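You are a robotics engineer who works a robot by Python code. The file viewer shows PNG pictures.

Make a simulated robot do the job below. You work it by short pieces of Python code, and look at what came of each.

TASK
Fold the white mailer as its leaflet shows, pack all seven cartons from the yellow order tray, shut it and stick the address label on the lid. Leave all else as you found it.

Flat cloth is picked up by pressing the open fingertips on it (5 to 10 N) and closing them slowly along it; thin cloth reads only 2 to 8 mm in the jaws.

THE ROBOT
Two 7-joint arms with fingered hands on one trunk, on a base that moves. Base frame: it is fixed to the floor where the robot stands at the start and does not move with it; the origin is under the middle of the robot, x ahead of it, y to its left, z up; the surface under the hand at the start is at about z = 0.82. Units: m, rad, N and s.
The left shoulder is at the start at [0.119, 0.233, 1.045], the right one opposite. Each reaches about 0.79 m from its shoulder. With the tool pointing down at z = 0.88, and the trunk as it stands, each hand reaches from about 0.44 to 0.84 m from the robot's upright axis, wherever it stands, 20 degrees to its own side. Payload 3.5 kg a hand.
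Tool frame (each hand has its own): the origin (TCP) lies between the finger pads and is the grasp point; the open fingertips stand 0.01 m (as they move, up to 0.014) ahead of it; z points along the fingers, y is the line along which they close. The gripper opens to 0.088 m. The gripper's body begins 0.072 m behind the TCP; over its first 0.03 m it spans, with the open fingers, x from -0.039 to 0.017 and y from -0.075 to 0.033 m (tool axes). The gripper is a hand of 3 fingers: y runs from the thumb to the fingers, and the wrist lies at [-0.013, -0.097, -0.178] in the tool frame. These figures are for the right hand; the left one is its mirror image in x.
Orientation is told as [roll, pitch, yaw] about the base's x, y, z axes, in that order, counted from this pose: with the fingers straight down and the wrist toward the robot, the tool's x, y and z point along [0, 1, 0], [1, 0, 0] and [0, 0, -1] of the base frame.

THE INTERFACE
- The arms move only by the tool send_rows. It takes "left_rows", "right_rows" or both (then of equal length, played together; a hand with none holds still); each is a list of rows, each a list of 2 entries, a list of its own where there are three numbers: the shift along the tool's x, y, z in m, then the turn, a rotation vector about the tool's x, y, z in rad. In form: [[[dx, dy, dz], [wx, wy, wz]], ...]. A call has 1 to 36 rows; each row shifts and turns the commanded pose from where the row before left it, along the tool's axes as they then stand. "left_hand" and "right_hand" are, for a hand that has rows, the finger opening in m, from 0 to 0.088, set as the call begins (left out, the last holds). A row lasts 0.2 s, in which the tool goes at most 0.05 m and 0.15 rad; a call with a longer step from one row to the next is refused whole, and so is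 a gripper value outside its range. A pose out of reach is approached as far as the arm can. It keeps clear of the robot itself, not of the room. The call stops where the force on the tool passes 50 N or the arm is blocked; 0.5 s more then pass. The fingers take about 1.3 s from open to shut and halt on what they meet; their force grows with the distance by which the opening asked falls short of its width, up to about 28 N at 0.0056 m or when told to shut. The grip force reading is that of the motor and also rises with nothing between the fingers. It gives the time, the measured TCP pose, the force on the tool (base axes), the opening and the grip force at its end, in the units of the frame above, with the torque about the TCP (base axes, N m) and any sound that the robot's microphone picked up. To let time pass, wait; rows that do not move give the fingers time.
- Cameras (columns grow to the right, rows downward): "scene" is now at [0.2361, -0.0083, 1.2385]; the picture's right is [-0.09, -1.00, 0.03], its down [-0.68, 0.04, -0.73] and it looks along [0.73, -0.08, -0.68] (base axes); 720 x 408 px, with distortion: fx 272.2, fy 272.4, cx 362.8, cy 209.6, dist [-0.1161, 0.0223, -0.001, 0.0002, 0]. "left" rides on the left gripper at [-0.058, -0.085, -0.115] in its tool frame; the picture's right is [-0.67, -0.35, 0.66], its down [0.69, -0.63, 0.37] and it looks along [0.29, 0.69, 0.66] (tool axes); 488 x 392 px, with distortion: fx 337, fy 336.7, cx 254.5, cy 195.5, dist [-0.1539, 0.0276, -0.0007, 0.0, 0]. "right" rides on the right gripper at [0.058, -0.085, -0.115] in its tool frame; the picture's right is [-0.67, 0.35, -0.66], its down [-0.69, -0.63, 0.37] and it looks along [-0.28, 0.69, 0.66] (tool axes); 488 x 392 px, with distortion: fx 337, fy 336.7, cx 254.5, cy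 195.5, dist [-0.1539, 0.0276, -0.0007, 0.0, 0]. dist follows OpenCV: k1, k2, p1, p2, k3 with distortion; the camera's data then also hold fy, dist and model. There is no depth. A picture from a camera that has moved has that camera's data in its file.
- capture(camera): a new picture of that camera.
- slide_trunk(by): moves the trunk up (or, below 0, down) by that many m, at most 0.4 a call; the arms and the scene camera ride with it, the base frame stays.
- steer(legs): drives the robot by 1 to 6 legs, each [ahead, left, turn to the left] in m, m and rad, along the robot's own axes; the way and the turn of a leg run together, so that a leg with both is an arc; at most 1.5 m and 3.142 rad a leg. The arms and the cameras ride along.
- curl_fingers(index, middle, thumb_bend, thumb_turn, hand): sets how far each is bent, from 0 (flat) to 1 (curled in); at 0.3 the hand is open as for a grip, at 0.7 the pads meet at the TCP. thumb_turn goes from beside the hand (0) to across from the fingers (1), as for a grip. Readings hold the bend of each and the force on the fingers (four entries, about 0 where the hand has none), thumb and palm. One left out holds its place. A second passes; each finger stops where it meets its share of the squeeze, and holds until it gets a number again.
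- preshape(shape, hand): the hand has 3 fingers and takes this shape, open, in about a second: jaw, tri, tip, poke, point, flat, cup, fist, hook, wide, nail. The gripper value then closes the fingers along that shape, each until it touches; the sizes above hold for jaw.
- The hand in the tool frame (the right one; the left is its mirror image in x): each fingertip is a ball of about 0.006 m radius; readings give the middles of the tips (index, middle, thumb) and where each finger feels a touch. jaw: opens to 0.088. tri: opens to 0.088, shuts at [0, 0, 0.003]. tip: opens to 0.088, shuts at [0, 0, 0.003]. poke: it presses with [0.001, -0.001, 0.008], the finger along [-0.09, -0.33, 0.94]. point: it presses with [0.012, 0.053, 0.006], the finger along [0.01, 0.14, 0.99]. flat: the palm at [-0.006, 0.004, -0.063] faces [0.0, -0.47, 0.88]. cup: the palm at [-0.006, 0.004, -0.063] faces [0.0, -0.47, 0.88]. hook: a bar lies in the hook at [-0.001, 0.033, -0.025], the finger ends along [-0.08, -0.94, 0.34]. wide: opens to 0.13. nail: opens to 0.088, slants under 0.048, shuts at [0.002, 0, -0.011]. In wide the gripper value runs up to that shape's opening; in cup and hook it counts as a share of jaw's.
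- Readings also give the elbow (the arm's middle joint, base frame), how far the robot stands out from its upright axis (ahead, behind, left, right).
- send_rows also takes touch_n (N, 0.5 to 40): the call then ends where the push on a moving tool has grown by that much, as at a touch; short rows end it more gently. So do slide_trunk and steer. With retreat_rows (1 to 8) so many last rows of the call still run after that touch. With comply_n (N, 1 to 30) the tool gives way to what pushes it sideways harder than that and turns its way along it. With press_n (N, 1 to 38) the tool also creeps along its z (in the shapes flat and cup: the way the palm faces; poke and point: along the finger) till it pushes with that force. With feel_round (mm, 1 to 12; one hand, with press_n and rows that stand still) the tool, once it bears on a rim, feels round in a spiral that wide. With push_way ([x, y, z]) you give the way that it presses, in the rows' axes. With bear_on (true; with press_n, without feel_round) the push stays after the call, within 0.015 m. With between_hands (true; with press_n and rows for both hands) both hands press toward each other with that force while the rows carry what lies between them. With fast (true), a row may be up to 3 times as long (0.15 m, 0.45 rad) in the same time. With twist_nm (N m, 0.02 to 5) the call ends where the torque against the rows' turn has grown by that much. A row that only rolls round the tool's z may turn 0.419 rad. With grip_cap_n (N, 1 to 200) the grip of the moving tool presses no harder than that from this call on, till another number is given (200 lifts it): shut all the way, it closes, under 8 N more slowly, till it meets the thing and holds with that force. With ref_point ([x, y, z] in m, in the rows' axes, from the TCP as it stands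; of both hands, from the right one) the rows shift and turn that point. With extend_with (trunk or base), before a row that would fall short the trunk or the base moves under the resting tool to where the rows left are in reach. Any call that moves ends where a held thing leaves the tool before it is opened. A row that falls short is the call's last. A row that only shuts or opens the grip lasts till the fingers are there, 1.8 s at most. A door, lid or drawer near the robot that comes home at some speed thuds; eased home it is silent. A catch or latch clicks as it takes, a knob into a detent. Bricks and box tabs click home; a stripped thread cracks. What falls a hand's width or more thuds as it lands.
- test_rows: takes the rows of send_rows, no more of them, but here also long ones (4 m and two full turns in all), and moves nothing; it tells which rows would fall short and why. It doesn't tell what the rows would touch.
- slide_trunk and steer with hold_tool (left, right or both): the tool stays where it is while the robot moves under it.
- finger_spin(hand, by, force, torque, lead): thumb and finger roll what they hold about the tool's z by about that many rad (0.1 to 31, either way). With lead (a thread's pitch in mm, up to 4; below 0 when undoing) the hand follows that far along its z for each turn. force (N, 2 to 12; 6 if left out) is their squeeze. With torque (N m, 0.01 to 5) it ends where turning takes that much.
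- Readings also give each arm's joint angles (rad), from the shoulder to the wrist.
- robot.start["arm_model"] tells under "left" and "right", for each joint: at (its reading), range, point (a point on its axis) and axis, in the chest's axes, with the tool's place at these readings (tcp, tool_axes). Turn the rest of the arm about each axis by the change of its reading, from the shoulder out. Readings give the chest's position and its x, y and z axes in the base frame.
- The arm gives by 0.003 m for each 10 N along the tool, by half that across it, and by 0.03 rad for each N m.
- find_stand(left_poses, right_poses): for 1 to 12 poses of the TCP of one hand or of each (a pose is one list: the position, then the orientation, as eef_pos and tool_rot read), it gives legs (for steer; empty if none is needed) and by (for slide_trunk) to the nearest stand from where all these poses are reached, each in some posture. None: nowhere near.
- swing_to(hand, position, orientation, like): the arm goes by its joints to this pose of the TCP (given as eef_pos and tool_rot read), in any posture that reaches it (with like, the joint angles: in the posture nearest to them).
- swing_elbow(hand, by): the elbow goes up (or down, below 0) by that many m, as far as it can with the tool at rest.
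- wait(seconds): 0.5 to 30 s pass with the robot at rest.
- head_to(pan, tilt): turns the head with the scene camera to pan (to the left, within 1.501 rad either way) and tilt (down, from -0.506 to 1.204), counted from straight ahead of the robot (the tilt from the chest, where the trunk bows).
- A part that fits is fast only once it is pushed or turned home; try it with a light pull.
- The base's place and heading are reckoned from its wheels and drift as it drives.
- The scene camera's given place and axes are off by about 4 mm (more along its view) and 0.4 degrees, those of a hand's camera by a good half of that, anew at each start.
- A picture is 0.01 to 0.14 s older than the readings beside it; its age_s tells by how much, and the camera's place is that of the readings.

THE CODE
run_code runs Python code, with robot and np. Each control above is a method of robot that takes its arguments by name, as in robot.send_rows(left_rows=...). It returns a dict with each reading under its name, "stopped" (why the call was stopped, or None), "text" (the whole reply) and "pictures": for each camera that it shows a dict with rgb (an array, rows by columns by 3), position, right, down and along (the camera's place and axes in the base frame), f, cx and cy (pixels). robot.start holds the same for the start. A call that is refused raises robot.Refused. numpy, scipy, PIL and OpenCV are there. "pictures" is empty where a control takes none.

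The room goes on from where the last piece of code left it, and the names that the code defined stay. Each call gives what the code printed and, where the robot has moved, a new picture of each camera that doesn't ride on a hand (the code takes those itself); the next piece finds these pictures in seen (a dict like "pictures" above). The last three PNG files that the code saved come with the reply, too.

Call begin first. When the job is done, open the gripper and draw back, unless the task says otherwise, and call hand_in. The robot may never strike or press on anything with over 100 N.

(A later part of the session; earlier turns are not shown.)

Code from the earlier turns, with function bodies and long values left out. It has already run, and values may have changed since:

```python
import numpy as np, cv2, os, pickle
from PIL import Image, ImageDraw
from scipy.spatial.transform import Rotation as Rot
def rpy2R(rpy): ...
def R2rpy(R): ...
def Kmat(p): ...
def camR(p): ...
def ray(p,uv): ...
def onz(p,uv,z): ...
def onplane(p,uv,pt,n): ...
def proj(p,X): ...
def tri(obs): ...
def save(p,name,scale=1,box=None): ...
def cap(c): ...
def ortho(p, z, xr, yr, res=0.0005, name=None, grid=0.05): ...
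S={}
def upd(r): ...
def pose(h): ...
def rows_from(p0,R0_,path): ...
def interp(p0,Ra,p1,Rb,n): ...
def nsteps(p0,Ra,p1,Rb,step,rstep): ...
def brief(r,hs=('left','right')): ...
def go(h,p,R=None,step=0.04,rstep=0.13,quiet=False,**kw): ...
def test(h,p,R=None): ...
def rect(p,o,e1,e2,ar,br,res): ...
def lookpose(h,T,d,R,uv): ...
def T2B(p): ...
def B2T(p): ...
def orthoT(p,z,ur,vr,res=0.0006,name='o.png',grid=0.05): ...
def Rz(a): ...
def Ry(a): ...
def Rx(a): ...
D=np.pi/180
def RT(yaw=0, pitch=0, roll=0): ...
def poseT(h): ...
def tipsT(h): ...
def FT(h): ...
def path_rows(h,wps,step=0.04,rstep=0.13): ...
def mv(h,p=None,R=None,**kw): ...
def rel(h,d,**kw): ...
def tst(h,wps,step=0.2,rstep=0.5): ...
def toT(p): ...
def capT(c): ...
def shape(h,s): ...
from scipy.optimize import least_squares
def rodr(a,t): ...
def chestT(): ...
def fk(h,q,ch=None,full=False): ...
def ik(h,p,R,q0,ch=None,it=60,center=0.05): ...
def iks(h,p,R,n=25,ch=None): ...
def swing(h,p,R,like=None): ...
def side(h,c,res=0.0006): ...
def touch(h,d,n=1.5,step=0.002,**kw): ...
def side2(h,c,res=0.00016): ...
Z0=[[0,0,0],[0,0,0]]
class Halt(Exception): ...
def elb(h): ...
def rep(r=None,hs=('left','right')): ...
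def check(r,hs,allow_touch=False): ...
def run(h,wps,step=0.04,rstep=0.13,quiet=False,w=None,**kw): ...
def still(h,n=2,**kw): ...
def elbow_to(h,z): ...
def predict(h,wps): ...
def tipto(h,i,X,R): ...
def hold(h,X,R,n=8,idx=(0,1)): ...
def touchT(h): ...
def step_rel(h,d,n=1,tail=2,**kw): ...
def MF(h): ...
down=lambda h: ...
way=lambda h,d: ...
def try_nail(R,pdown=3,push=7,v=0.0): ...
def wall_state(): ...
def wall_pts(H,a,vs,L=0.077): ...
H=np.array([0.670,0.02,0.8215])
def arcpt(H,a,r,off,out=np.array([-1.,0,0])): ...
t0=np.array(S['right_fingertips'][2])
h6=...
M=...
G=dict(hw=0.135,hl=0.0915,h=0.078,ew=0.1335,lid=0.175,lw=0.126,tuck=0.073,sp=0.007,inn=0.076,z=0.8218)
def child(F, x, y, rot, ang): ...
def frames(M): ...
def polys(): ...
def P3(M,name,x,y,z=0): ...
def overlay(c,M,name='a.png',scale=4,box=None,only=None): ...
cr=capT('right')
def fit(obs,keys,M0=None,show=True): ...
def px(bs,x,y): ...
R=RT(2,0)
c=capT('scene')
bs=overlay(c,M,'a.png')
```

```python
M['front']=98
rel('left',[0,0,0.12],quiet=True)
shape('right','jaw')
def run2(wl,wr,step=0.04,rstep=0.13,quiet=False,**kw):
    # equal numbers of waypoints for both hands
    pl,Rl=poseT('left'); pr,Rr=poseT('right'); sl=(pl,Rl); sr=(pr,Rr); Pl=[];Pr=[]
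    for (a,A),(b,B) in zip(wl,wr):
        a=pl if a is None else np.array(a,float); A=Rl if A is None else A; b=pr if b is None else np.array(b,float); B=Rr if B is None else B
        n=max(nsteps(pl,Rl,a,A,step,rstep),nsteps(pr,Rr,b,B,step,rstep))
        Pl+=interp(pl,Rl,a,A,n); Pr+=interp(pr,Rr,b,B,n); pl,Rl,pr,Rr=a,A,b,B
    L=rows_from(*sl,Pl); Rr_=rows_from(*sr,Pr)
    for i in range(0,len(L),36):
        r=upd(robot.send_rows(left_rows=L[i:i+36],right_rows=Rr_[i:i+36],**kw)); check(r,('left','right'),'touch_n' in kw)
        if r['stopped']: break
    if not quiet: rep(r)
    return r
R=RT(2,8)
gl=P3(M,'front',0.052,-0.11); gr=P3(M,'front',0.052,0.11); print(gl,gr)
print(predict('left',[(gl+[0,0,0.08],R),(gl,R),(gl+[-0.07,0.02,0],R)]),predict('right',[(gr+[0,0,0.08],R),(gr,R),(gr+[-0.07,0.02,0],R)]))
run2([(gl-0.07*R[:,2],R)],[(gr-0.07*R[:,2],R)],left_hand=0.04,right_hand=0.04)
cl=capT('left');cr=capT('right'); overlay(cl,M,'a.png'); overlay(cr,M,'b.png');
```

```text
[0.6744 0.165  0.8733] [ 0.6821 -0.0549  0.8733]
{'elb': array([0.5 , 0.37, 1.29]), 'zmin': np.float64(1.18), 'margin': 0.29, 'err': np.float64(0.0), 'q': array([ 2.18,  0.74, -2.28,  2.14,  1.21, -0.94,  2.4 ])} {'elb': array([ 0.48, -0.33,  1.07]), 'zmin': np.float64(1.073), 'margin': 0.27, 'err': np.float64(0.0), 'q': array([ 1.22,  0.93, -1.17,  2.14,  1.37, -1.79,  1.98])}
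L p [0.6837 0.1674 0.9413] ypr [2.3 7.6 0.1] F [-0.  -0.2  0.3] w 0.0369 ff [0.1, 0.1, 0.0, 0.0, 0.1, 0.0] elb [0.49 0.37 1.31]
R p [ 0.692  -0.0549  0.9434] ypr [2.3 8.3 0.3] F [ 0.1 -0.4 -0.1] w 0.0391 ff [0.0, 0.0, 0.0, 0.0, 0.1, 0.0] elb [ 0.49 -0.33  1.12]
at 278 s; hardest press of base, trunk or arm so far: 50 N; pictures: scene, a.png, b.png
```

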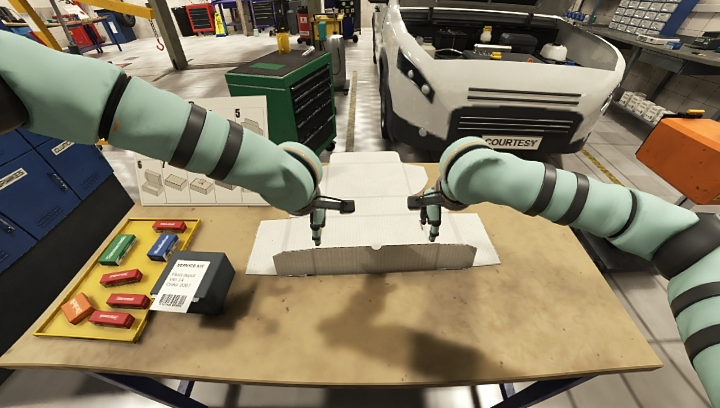

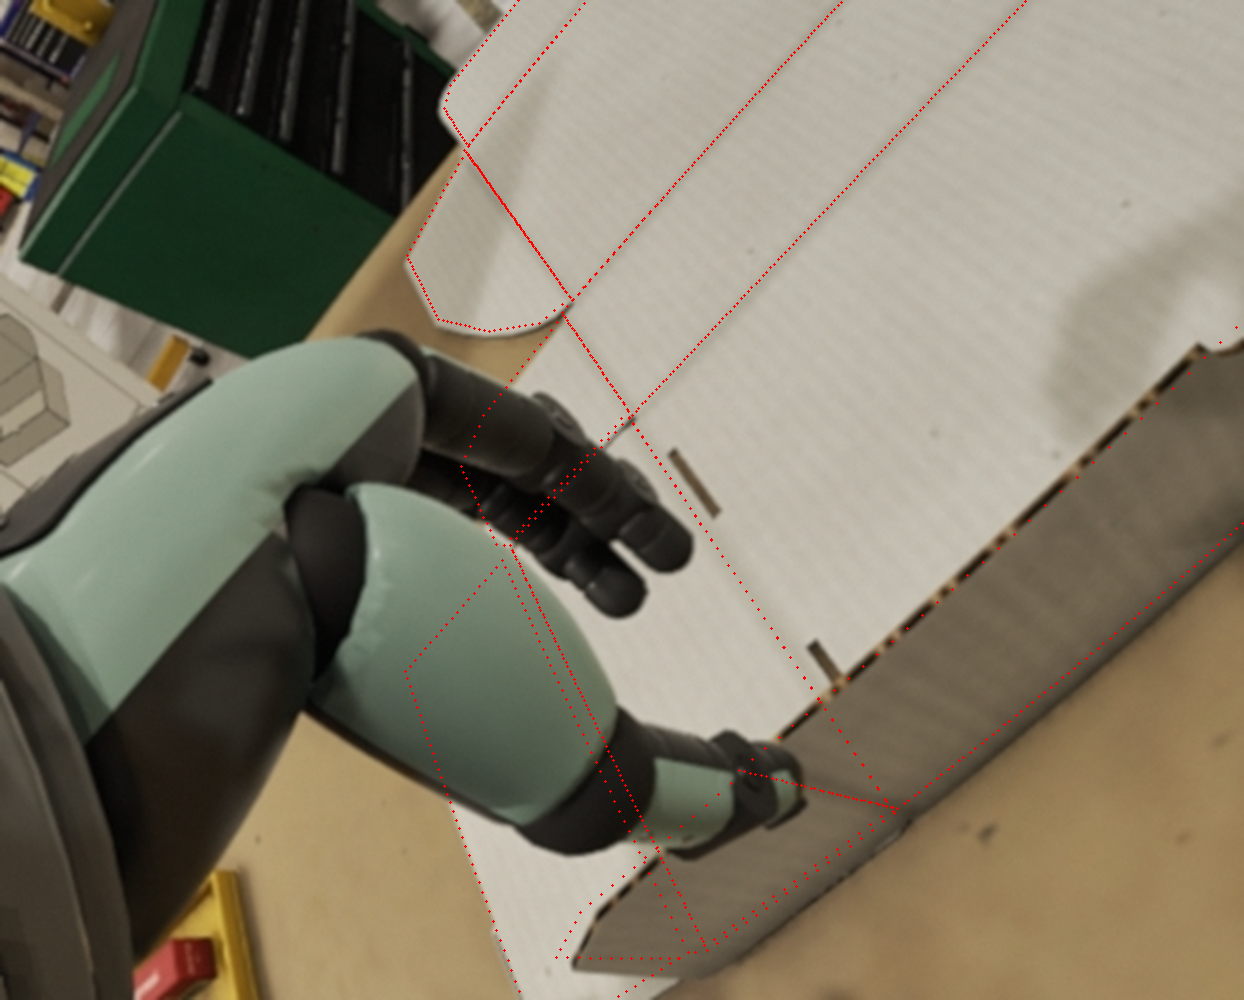

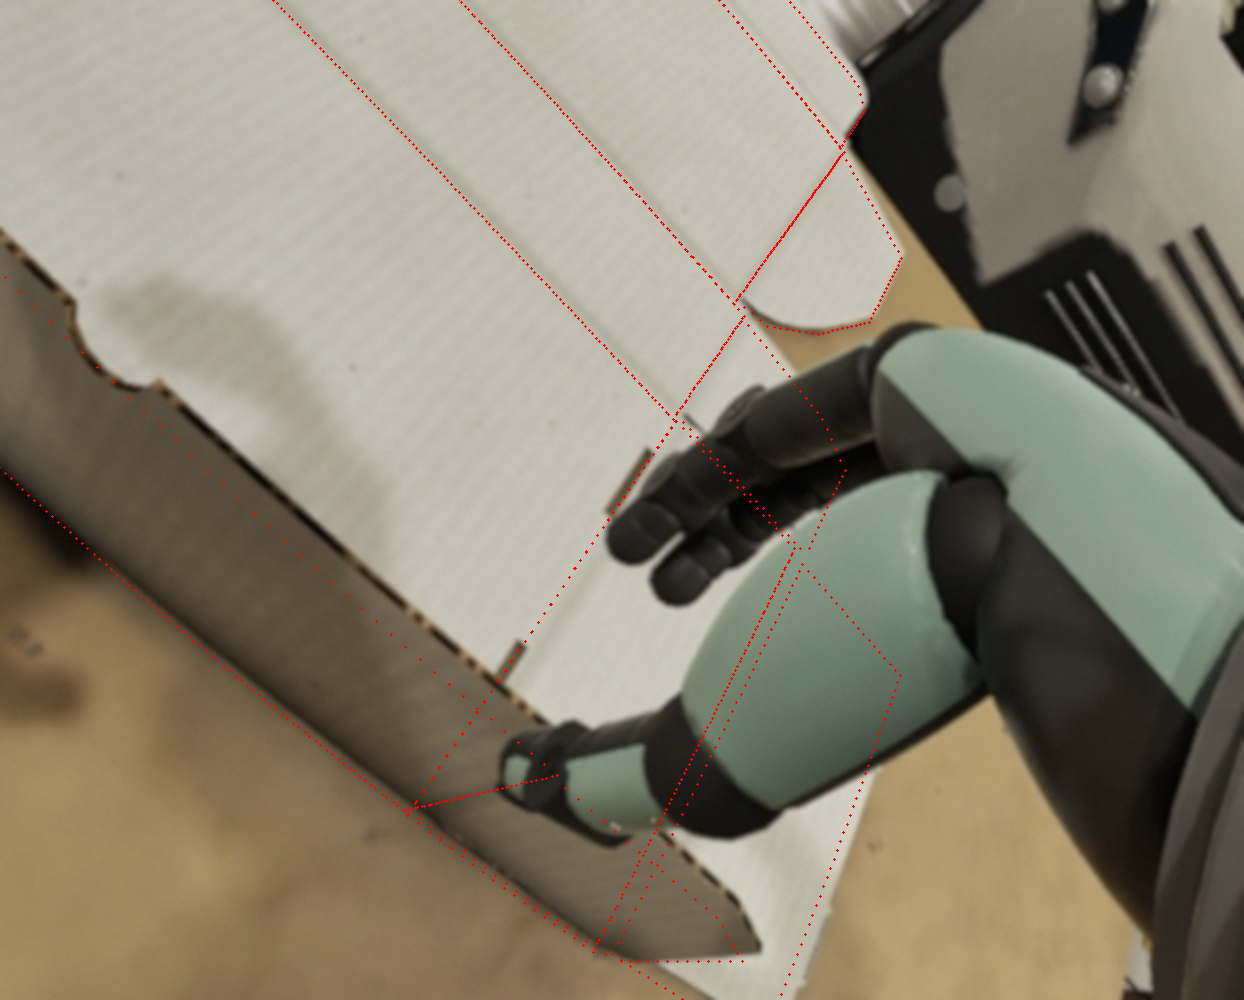

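```python
run2([(gl,R)],[(gr,R)],step=0.015)
r=upd(robot.send_rows(left_rows=[Z0]*7,right_rows=[Z0]*7,left_hand=0.0,right_hand=0.0,grip_cap_n=8)); check(r,()); rep(r)
# draw: centre of the grip line moves by (-0.07,+0.02), yaw -2 deg
pl,Rl=poseT('left');pr,Rr=poseT('right');cm=(pl+pr)/2;Q=Rz(-2*D);d=np.array([-0.07,0.02,0])
run2([(cm+Q@(pl-cm)+d,Q@Rl)],[(cm+Q@(pr-cm)+d,Q@Rr)],step=0.008)
M.update(u=M['u']-0.07,v=M['v']+0.017,yaw=0)
c=capT('scene'); bs=overlay(c,M,'a.png')
```

```text
L p [0.6757 0.1643 0.8732] ypr [ 1.5  8.3 -0.2] F [-0.8 -0.4  0.5] w 0.0369 ff [0.0, 0.0, 0.1, 0.0, 0.1, 0.1] elb [0.51 0.36 1.27]
R p [ 0.6803 -0.0546  0.8746] ypr [ 2.2  7.8 -0.2] F [ 0.3 -0.1  0.6] w 0.0391 ff [0.0, 0.0, 0.1, 0.1, 0.1, 0.0] elb [ 0.48 -0.33  1.08]
L p [0.6755 0.1642 0.8734] ypr [ 1.7  8.3 -0.2] F [-1.2 -0.5  0.5] w 0.0002 ff [7.6, 0.5, 0.0, 0.0, 8.9, 0.1] elb [0.51 0.36 1.27]
R p [ 0.6804 -0.0547  0.8743] ypr [ 2.2  7.9 -0.3] F [0.1 1.  0.4] w 0.0 ff [8.8, 0.3, 0.1, 0.0, 8.5, 0.1] elb [ 0.48 -0.33  1.08]
   >> left_mean force: [-0.35, -0.04, 0.02]
   >> left_touch: [[-0.0048, -0.0001, 0.0025], [0.0092, -0.0007, 0.0017], [0.0001, -0.0033, 0.0028]]
   >> right_mean force: [0.45, 0.26, 0.24]
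   >> right_touch: [[0.0051, 0.0002, 0.004], [-0.0085, -0.0005, 0.0014], [0.0, -0.004, 0.0035]]
L p [0.609  0.1845 0.8738] ypr [-0.4  8.1 -0.3] F [-0.3  1.3 -0.1] w 0.0009 ff [4.8, 2.0, 0.0, 0.0, 7.3, 0.0] elb [0.5  0.39 1.28]
R p [ 0.6083 -0.034   0.8746] ypr [-0.1  7.6  0. ] F [-0.  -0.5  1.4] w 0.0 ff [9.0, 0.3, 0.1, 0.0, 8.6, 0.0] elb [ 0.48 -0.33  1.08]
   >> left_touch: [[-0.0056, 0.0008, 0.0032], [0.0088, 0.0009, 0.0022], [-0.0005, -0.0017, 0.0016]]
   >> right_touch: [[0.005, -0.0003, 0.0038], [-0.0096, -0.001, 0.0022], [0.0007, -0.0039, 0.0031]]
at 286 s; hardest press of base, trunk or arm so far: 50 N; pictures: scene, a.png
```

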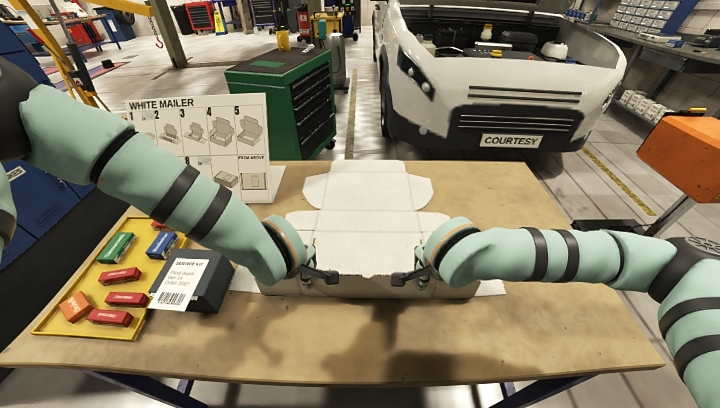

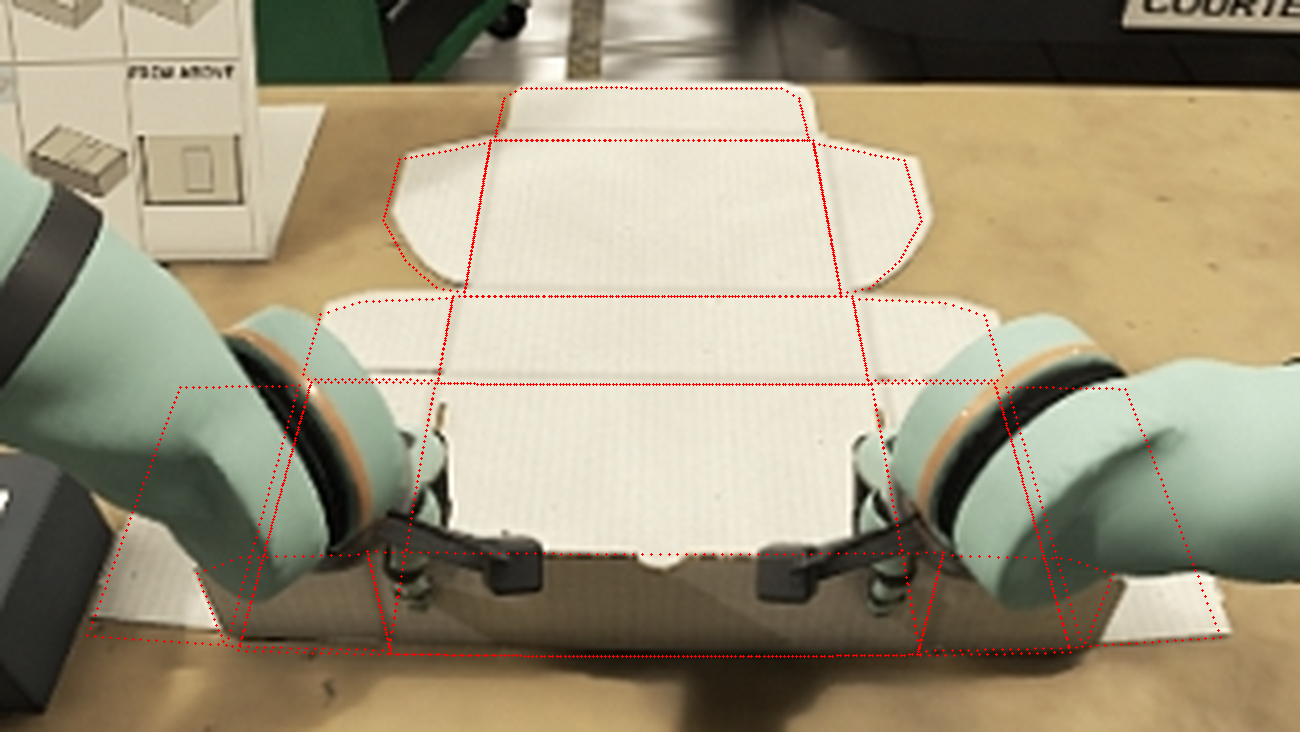

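```python
b0=B2T([*S['robot x, y, heading'][:2],0]); print(b0,S['robot x, y, heading'])
r=upd(robot.steer(legs=[[0,-0.05,0],[-0.04,-0.12,0]])); rep(r)
b1=B2T([*S['robot x, y, heading'][:2],0]); print(b1,S['robot x, y, heading'])
M.update(u=M['u']+0.003+(b1-b0)[0],v=M['v']-0.003+(b1-b0)[1])
c=capT('scene'); bs=overlay(c,M,'a.png'); print(bs,M)
```

```text
[0.1595 0.0772 0.    ] [0.1764, 0.0169, -0.357]
L p [0.5705 0.0144 0.8756] ypr [-0.4  8.3 -0.1] F [-0.2 -0.2 -1.6] w 0.0 ff [4.4, 2.3, 0.1, 0.0, 6.5, 0.0] elb [0.46 0.22 1.28]
R p [ 0.5676 -0.2041  0.8738] ypr [-0.1  7.7 -0.1] F [-0.9 -0.4  1.3] w 0.0 ff [7.8, 0.2, 0.0, 0.0, 8.6, 0.1] elb [ 0.44 -0.5   1.08]
   >> left_touch: [[-0.0041, 0.0011, 0.0038], [0.0094, 0.002, 0.0017], [0.0001, -0.0022, 0.0018]]
   >> right_touch: [[0.0041, -0.0011, 0.0034], [-0.0085, -0.0011, 0.0011], [0.0002, -0.0041, 0.0023]]
[ 0.1206 -0.0909  0.    ] [0.0815, -0.1272, -0.352]
((np.int64(208), np.int64(140), np.int64(523), np.int64(317)), np.float64(4.126984126984127)) {'u': np.float64(0.6566051198415201), 'v': np.float64(-0.09610118469974416), 'yaw': 0, 'front': 98, 'back': 0, 'lid': 0, 'tuck': 0, 'eFL': 0, 'eFR': 0, 'eBL': 0, 'eBR': 0, 'sL': 0, 'sR': 0, 'pL': 0, 'pR': 0, 'iL': 0, 'iR': 0, 'wL': 0, 'wR': 0}
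at 288 s; hardest press of base, trunk or arm so far: 50 N; pictures: scene, a.png
```

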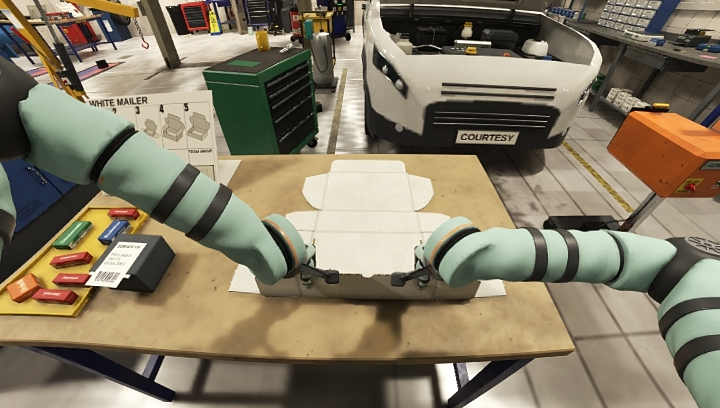

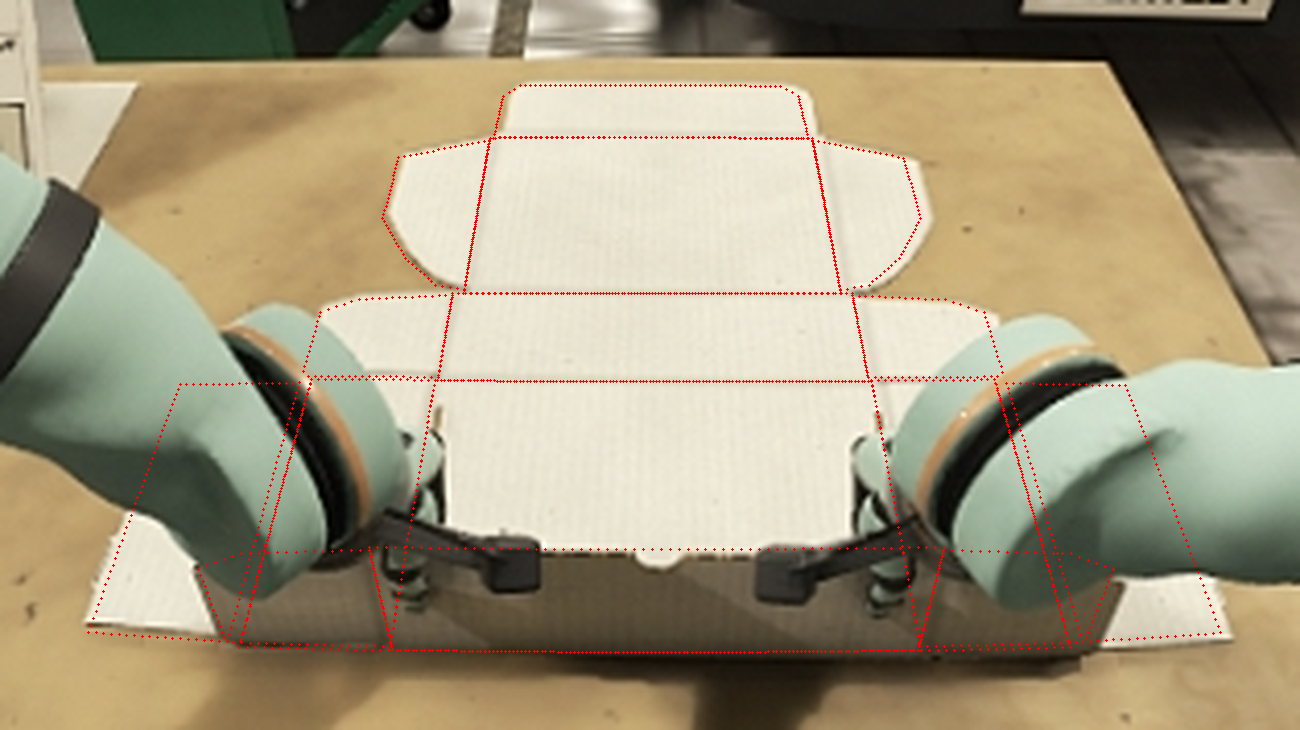

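```python
M.update(u=0.6545,v=-0.098,yaw=-0.5)
still('left',4,left_hand=0.035); rel('left',[0,0,0.09],quiet=True)
R=RT(-80,0); pl=P3(M,'back',0.026,0.075); print(pl)
print(predict('left',[(pl+[0,0,0.12],R),(pl+[0,0,0.012],R)]))
mv('left',pl+[0,0,0.12],R,w=0.02); mv('left',pl+[0,0,0.04],R); mv('left',pl+[0,0,0.013],R,step=0.01)
r=still('left',8,press_n=18,bear_on=True); rep(r); print(touchT('left'))
Hb=P3(M,'back',0,0); ax=frames(M)['back'][1][:,1]
def about(p,R,O,ax,a): 
    Q=Rot.from_rotvec(np.array(ax)*a*D).as_matrix(); return O+Q@(p-O),Q@R
p0,Rr0=poseT('right')
print(predict('right',[about(p0,Rr0,Hb,ax,a) for a in(15,30,45)]))
c=capT('scene'); bs=overlay(c,M,'a.png')
```

```text
[ 0.7727 -0.024   0.8218]
{'elb': array([0.49, 0.13, 1.08]), 'zmin': np.float64(1.077), 'margin': 0.24, 'err': np.float64(0.0), 'q': array([ 1.51,  0.34, -1.38,  0.37,  2.61, -1.28, -0.95])}
L p [ 0.7734 -0.0245  0.941 ] ypr [-79.7  -0.2  -0.1] F [-0.5  0.1  0.1] w 0.0184 ff [0.0, 0.0, 0.0, 0.0, 0.1, 0.0] elb [0.5  0.19 1.14]
   >> right_touch: [[0.0048, 0.0002, 0.0045], [-0.0082, -0.0011, 0.0005], [-0.0007, -0.0017, 0.002]]
L p [ 0.771  -0.0258  0.8643] ypr [-80.2  -0.1  -0.3] F [-0.6  0.6 -0.6] w 0.0184 ff [0.1, 0.1, 0.1, 0.1, 0.0, 0.0] elb [0.5  0.17 1.09]
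   >> right_touch: [[0.0056, 0.0004, 0.004], [-0.0091, -0.0003, 0.0006], [-0.0005, -0.0028, 0.0027]]
L p [ 0.7747 -0.0224  0.8338] ypr [-80.2   0.3   0.3] F [ 0.3 -0.2  1.6] w 0.0198 ff [0.1, 0.1, 0.0, 0.0, 0.6, 0.0] elb [0.49 0.15 1.07]
   >> left_touch: [-, -, [-0.0028, -0.02, 0.0097]]
   >> right_touch: [[0.0048, 0.0005, 0.0044], [-0.0091, -0.0002, 0.0017], [-0.0001, -0.0035, 0.0019]]
L p [ 0.7743 -0.0236  0.831 ] ypr [-79.9  -0.2   0.3] F [ 0.5 -1.2 13.5] w 0.0188 ff [6.4, 2.5, 0.1, 0.0, 5.6, 0.0] elb [0.49 0.14 1.07]
R p [ 0.566  -0.2025  0.8746] ypr [-0.1  7.6 -0.1] F [ 0.5 -1.3 -0.3] w 0.0 ff [6.5, 1.7, 0.1, 0.1, 7.4, 0.1] elb [ 0.44 -0.5   1.08]
   >> left_mean force: [0.96, -1.41, 15.61]
   >> left_still pressing with: 18
   >> left_touch: [[-0.0082, 0.0137, 0.009], [0.0057, 0.012, 0.0094], [-0.004, -0.0104, 0.009]]
   >> right_mean force: [0.06, 0.02, 0.08]
   >> right_touch: [[0.0054, 0.0003, 0.0033], [-0.0089, 0.0001, 0.0025], [0.0014, -0.0028, 0.0023]]
[array([ 0.7687, -0.0386,  0.822 ]), array([ 0.7821, -0.0345,  0.8217]), array([ 0.7686, -0.0141,  0.8219])]
{'elb': array([ 0.5 , -0.37,  1.16]), 'zmin': np.float64(1.098), 'margin': 0.24, 'err': np.float64(0.0), 'q': array([ 1.69,  0.61, -1.27,  0.93,  2.62, -2.29,  1.53])}
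at 299 s; hardest press of base, trunk or arm so far: 50 N; pictures: scene, a.png
```

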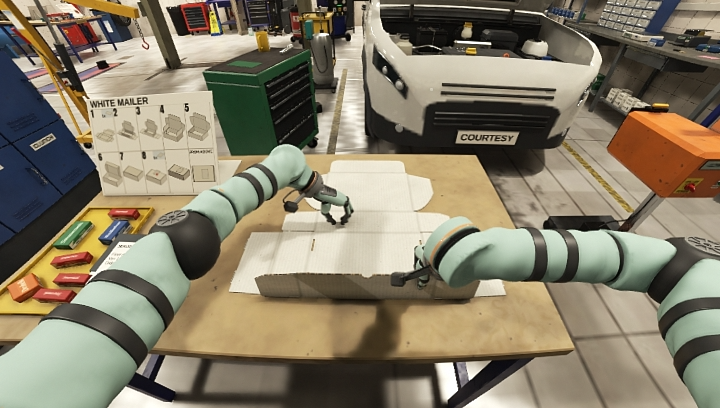

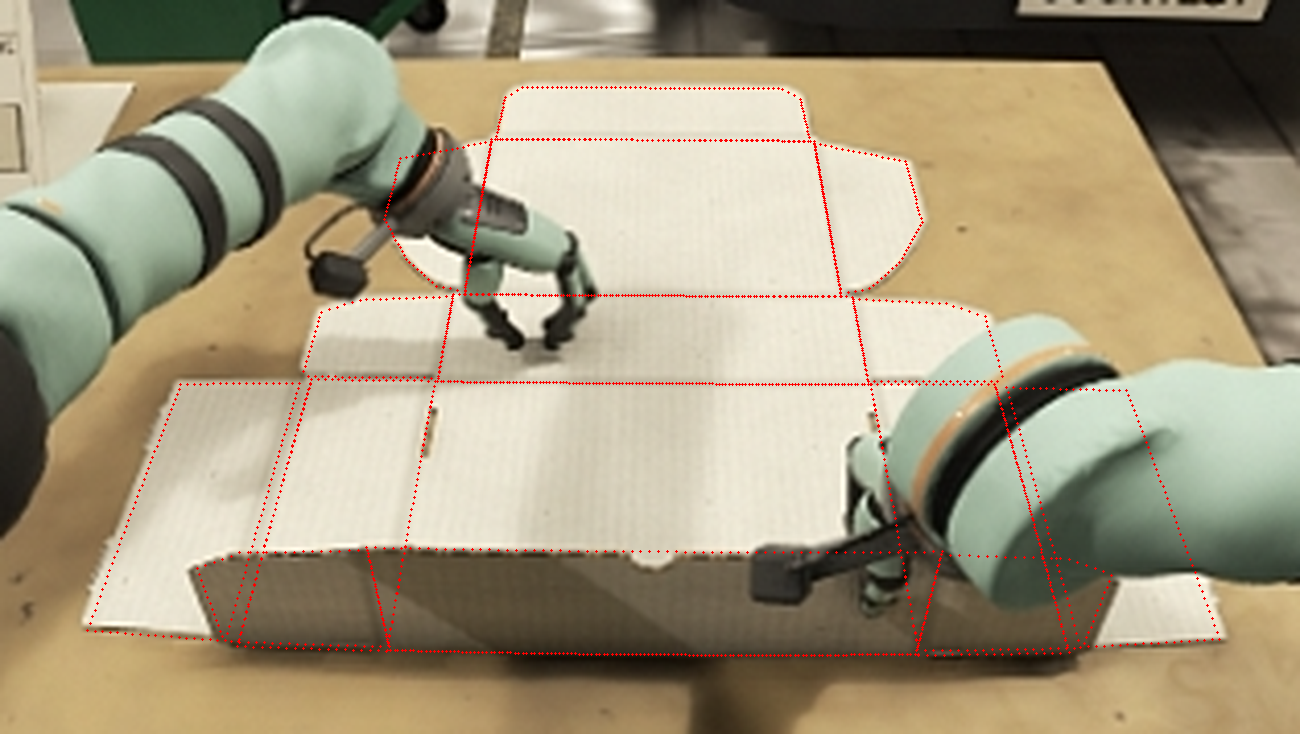

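```python
def panel_pts(M,names=None,ds=0.008):
    F=frames(M);P=polys();out={}
    for k in (names or P):
        poly=np.array(P[k],np.float32); lo=poly.min(0);hi=poly.max(0)
        g=[(x,y) for x in np.arange(lo[0],hi[0],ds*1.5) for y in np.arange(lo[1],hi[1],ds*1.5) if cv2.pointPolygonTest(poly*1000,(float(x*1000),float(y*1000)),False)>=0]
        for a,b in zip(poly,np.roll(poly,1,0)):
            g+=list(a+(b-a)*np.linspace(0,1,max(2,int(np.linalg.norm(a-b)/ds)))[:,None])
        g=np.array(g); out[k]=F[k][0]+np.c_[g,np.zeros(len(g))]@F[k][1].T
    return out
def segd(X,a,b):
    t=np.clip((X-a)@(b-a)/max(1e-12,(b-a)@(b-a)),0,1); return np.linalg.norm(X-a-t[:,None]*(b-a),axis=1)
def caps(h,q=None,pR=None):
    sx=1 if h=='right' else -1; out={}
    if q is not None:
        p,R,pts,_=fk(h,q,full=True); out['upper']=(pts[1],pts[3],0.06); out['fore']=(pts[3],pts[5],0.048)
    if pR is not None: p,R=pR
    T=lambda x,y,z:p+R@np.array([sx*x,y,z])
    out['wrist']=(T(-.013,-.097,-.178),T(-.013,-.062,-.135),0.046); out['flange']=(T(-.012,-.055,-.125),T(-.011,-.042,-.11),0.034)
    out['cam']=(T(.058,-.087,-.118),T(.065,-.10,-.13),0.021); out['camarm']=(T(.058,-.085,-.115),T(.01,-.06,-.125),0.008)
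    out['palm']=(T(-.008,-.035,-.098),T(-.003,.02,-.068),0.02)
    return out
def clear(C,PP):
    res={}
    for n,(a,b,r) in C.items():
        d={k:segd(X,a,b).min()-r for k,X in PP.items()}; k=min(d,key=d.get); res[n]=(round(float(d[k]),3),k)
    return res
PP=panel_pts(M,['base','front','eFL','sL','iL'])
for a in(25,30,35,40,45):
    Q=Rot.from_rotvec(ax*a*D).as_matrix(); print(a,clear(caps('left',S['left_joint angles']),{k:Hb+(X-Hb)@Q.T for k,X in PP.items()}))
still('right',2,right_hand=0.0,grip_cap_n=14)
for a0,a1 in((0,8),(8,16),(16,24),(24,31)):
    run('right',[about(p0,Rr0,Hb,ax,a) for a in np.linspace(a0,a1,5)[1:]],quiet=True); print(a1,FT('right').round(1),FT('left').round(1),S['right_finger forces'])
c=capT('scene'); save(c,'s.png',4,(220,130,520,320))
```

```text
25 {'upper': (0.114, 'eFL'), 'fore': (0.034, 'eFL'), 'wrist': (0.098, 'sL'), 'flange': (0.088, 'base'), 'cam': (0.046, 'eFL'), 'camarm': (0.069, 'eFL'), 'palm': (0.066, 'base')}
30 {'upper': (0.115, 'eFL'), 'fore': (0.021, 'eFL'), 'wrist': (0.088, 'front'), 'flange': (0.085, 'base'), 'cam': (0.034, 'eFL'), 'camarm': (0.06, 'eFL'), 'palm': (0.065, 'base')}
35 {'upper': (0.117, 'eFL'), 'fore': (0.009, 'eFL'), 'wrist': (0.074, 'front'), 'flange': (0.081, 'base'), 'cam': (0.023, 'eFL'), 'camarm': (0.052, 'eFL'), 'palm': (0.064, 'base')}
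40 {'upper': (0.117, 'eFL'), 'fore': (-0.002, 'eFL'), 'wrist': (0.059, 'eFL'), 'flange': (0.077, 'base'), 'cam': (0.016, 'eFL'), 'camarm': (0.046, 'eFL'), 'palm': (0.061, 'base')}
45 {'upper': (0.116, 'sL'), 'fore': (-0.012, 'eFL'), 'wrist': (0.044, 'eFL'), 'flange': (0.066, 'front'), 'cam': (0.012, 'eFL'), 'camarm': (0.043, 'eFL'), 'palm': (0.059, 'base')}
8 [-1.5 -2.9 -1.8] [-0.7  0.3 17.6] [9.0, 4.5, 0.1, 0.0, 13.3, 0.0]
16 [-1.3 -0.3 -1.3] [ 2.  -5.1 16.1] [7.8, 4.9, 0.0, 0.0, 12.8, 0.0]
24 [-0.8 -0.7 -2. ] [-1.1 -4.  18.1] [8.0, 4.8, 0.0, 0.0, 12.3, 0.0]
31 [-1.9  0.2 -1.9] [ 0.5 -3.1 18.6] [8.1, 4.7, 0.0, 0.0, 12.2, 0.1]
at 306 s; hardest press of base, trunk or arm so far: 50 N; pictures: scene, s.png
```

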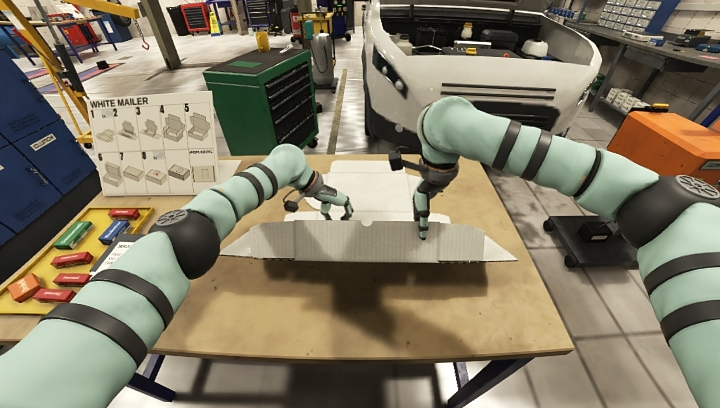

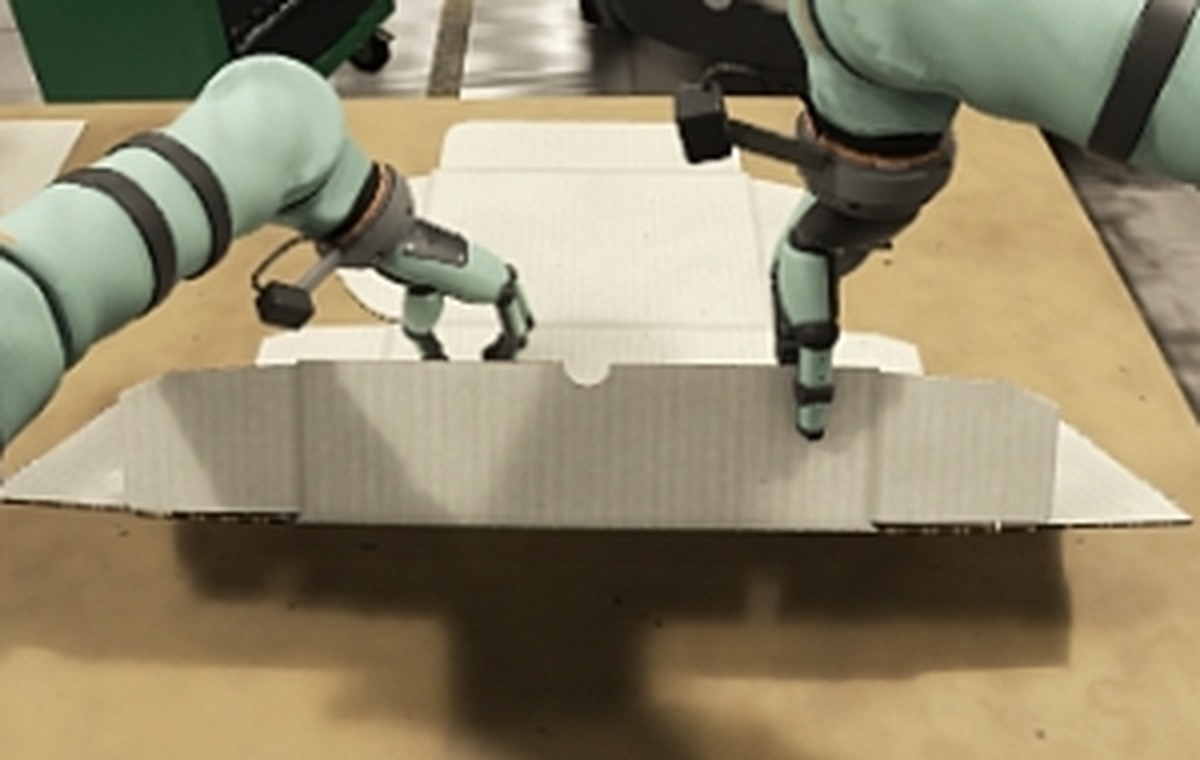

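```python
run('right',[about(p0,Rr0,Hb,ax,a) for a in (33,35)],quiet=True); print(FT('right').round(1)); upd(robot.wait(seconds=1.5))
run('right',[about(p0,Rr0,Hb,ax,a) for a in np.linspace(35,15,8)[1:]],quiet=True); print(FT('right').round(1))
rel('left',[0,0,0.03],quiet=True,step=0.01); mv('left',[0.70,0.12,1.0],RT(-65),quiet=True)
run('right',[about(p0,Rr0,Hb,ax,a) for a in np.linspace(15,0,8)[1:]],quiet=True); print(FT('right').round(1))
M['back']=14
c=capT('scene'); bs=overlay(c,M,'a.png'); print(bs)
```

```text
[-1.9  0.3 -1.6]
[-0.6  3.   0.2]
[ 0.  -0.1  0. ]
((np.int64(210), np.int64(122), np.int64(524), np.int64(319)), np.float64(4.140127388535032))
at 316 s; hardest press of base, trunk or arm so far: 50 N; pictures: scene, a.png
```

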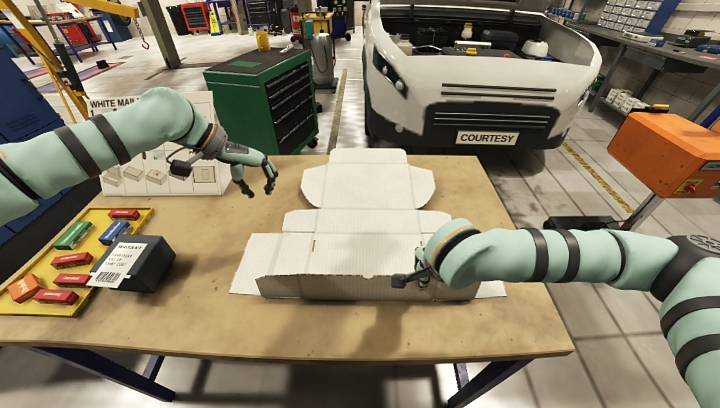

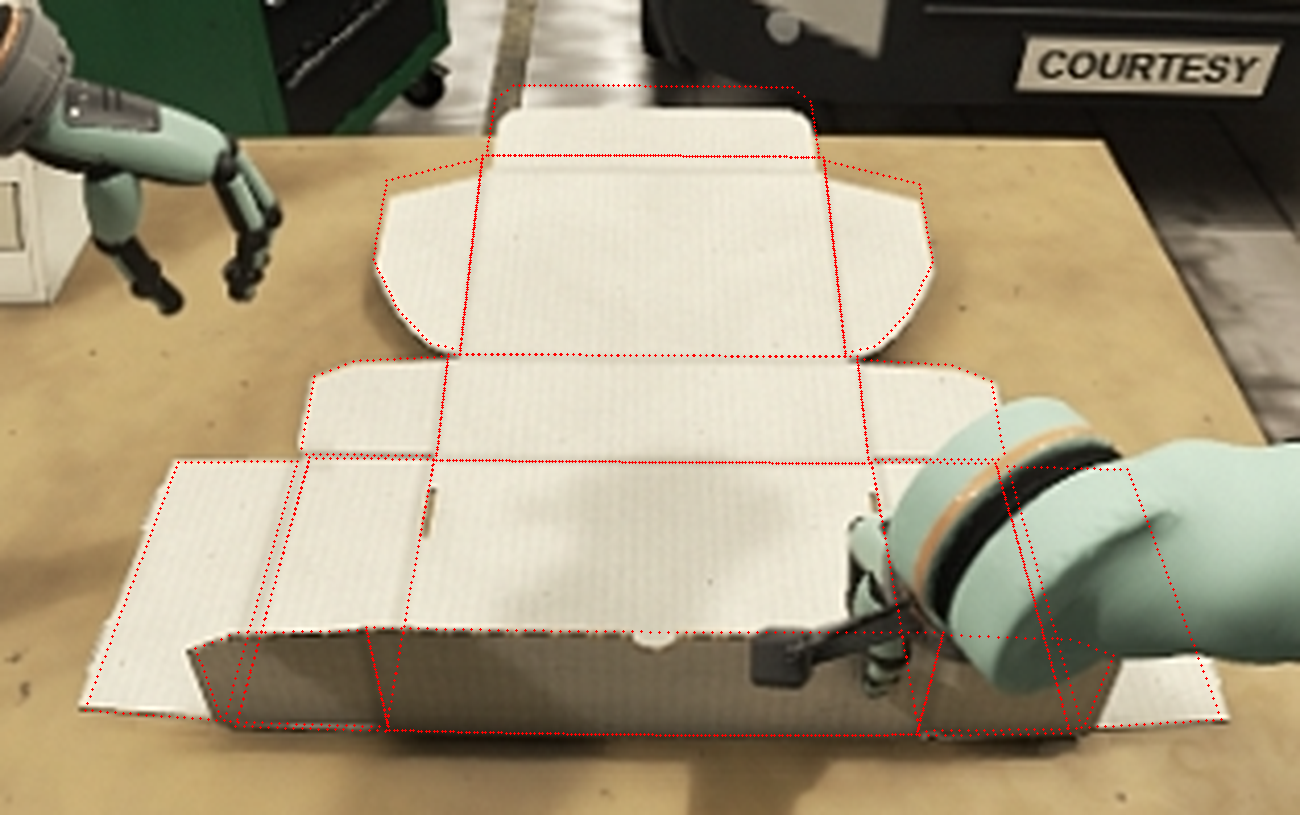

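```python
M['back']=11
still('right',4,right_hand=0.035,grip_cap_n=200); rel('right',[0,0,0.09],quiet=True); mv('right',[0.62,-0.33,1.0],RT(50),quiet=True)
upd(robot.head_to(pan=0,tilt=1.2)); c=capT('scene'); save(c,'s.png',2); print({k:c[k] for k in('position','along','down')},B2T([*S['robot x, y, heading'][:2],0]))
upd(robot.head_to(pan=0,tilt=0.72))
```

```text
{'position': array([ 0.2479, -0.0893,  1.3002]), 'along': array([ 0.2054,  0.0007, -0.9787]), 'down': array([-0.9787, -0.0015, -0.2054])} [ 0.1207 -0.0908  0.    ]
at 324 s; hardest press of base, trunk or arm so far: 50 N; pictures: scene, s.png
```

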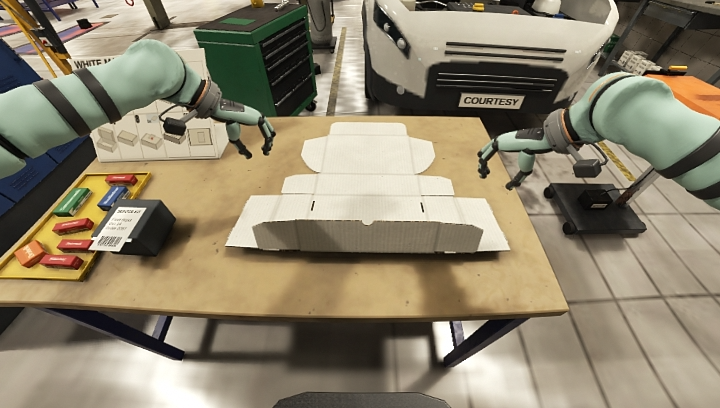

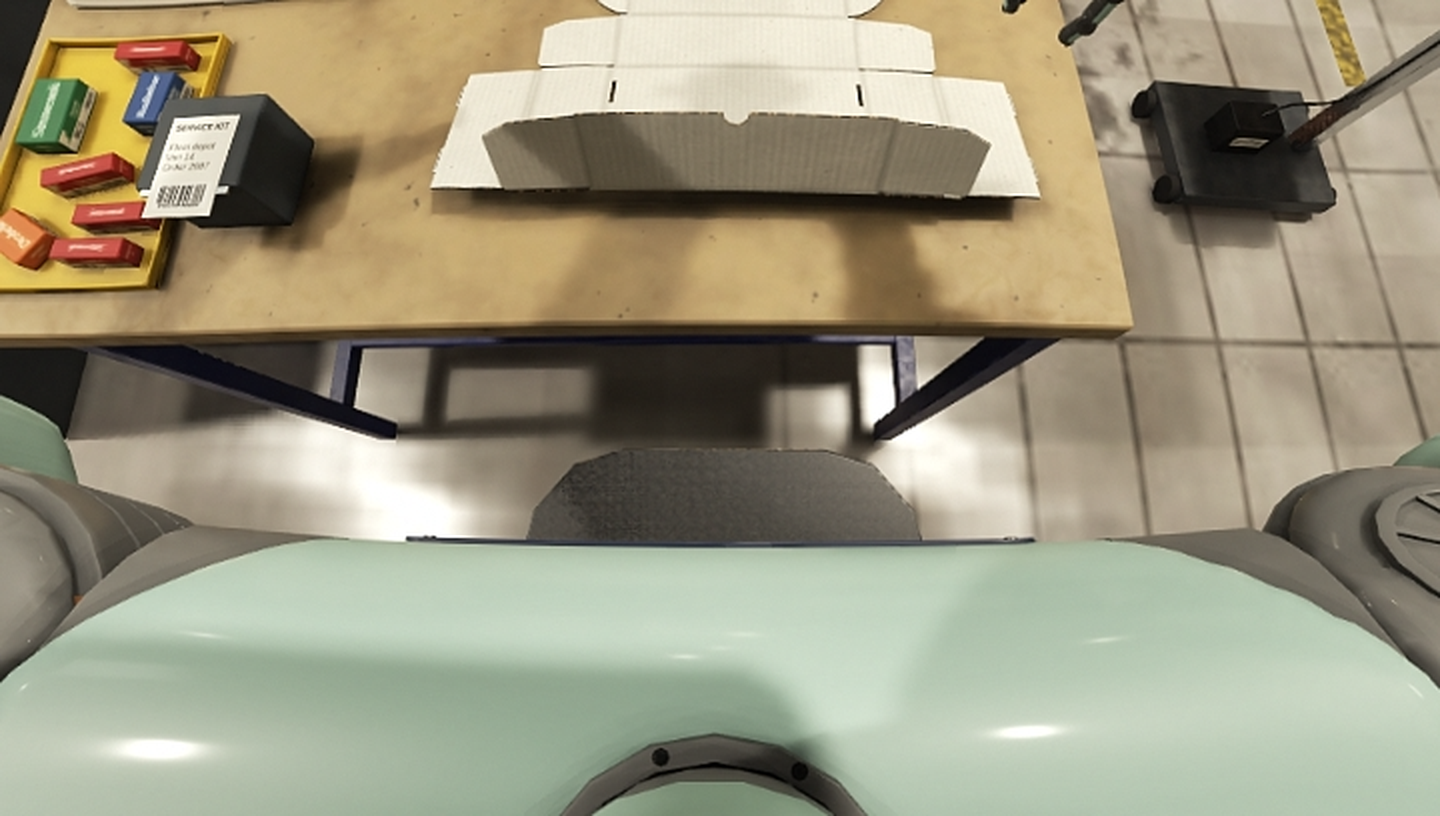

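```python
r=upd(robot.steer(legs=[[0.07,0,0]])); rep(r); print(B2T([*S['robot x, y, heading'][:2],0]),S['robot x, y, heading'])
R=RT(-85,0); pl=P3(M,'base',0.0,0.04); print(pl)
print(predict('left',[(pl+[0,0,0.14],R),(pl+[0,0,0.012],R)]))
mv('left',pl+[0,0,0.14],R,w=0.02); mv('left',pl+[0,0,0.05],R); mv('left',pl+[0,0,0.013],R,step=0.005)
r=still('left',8,press_n=16,bear_on=True); rep(r); print(touchT('left'))
c=capT('scene'); bs=overlay(c,M,'a.png'); print(bs)
```

```text
L p [0.7679 0.1189 0.9974] ypr [-65.2  -0.1  -0.2] F [ 0.3  0.5 -0.4] w 0.0194 ff [0.0, 0.0, 0.0, 0.0, 0.0, 0.1] elb [0.49 0.36 1.18]
R p [ 0.6909 -0.3298  0.9987] ypr [49.7 -0.2  0.1] F [ 0.7  0.4 -0.8] w 0.0357 ff [0.1, 0.0, 0.0, 0.0, 0.0, 0.0] elb [ 0.41 -0.59  1.12]
[ 0.1926 -0.0906  0.    ] [0.1491, -0.1519, -0.356]
[ 0.6548 -0.058   0.8218]
{'elb': array([0.54, 0.28, 1.1 ]), 'zmin': np.float64(1.097), 'margin': 0.5, 'err': np.float64(0.0), 'q': array([ 1.41,  0.85, -1.46,  1.74,  1.88, -0.78, -0.23])}
L p [ 0.6548 -0.06    0.9634] ypr [-85.    0.2   0.3] F [-0.5  0.  -0.7] w 0.0194 ff [0.1, 0.0, 0.0, 0.0, 0.1, 0.1] elb [0.53 0.29 1.17]
L p [ 0.6556 -0.0572  0.8691] ypr [-85.    0.   -0.1] F [-1.   0.8  0.3] w 0.0194 ff [0.0, 0.1, 0.0, 0.0, 0.1, 0.0] elb [0.53 0.29 1.12]
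L p [ 0.6538 -0.0586  0.8358] ypr [-84.9   0.   -0.1] F [ 0.2  0.2 -0.7] w 0.0194 ff [0.1, 0.0, 0.0, 0.1, 0.0, 0.1] elb [0.53 0.29 1.1 ]
L p [ 0.6527 -0.0581  0.832 ] ypr [-84.9   0.1   0.1] F [-0.5  2.8 16.1] w 0.0214 ff [3.5, 0.1, 0.0, 0.0, 12.2, 0.0] elb [0.54 0.28 1.1 ]
R p [ 0.6906 -0.3304  0.9995] ypr [49.7 -0.3  0.1] F [ 0.4 -0.6  0.3] w 0.0357 ff [0.1, 0.1, 0.0, 0.1, 0.0, 0.0] elb [ 0.41 -0.59  1.12]
   >> left_mean force: [0.29, 0.99, 14.2]
   >> left_still pressing with: 16
   >> left_touch: [[-0.0087, 0.0161, 0.0098], -, [-0.0027, -0.0202, 0.0099]]
   >> right_mean force: [0.15, -0.01, 0.12]
[array([ 0.6455, -0.075 ,  0.8222]), None, array([ 0.6482, -0.0383,  0.8221])]
((np.int64(201), np.int64(98), np.int64(532), np.int64(310)), np.float64(3.9274924471299095))
at 333 s; hardest press of base, trunk or arm so far: 50 N; pictures: scene, a.png
```

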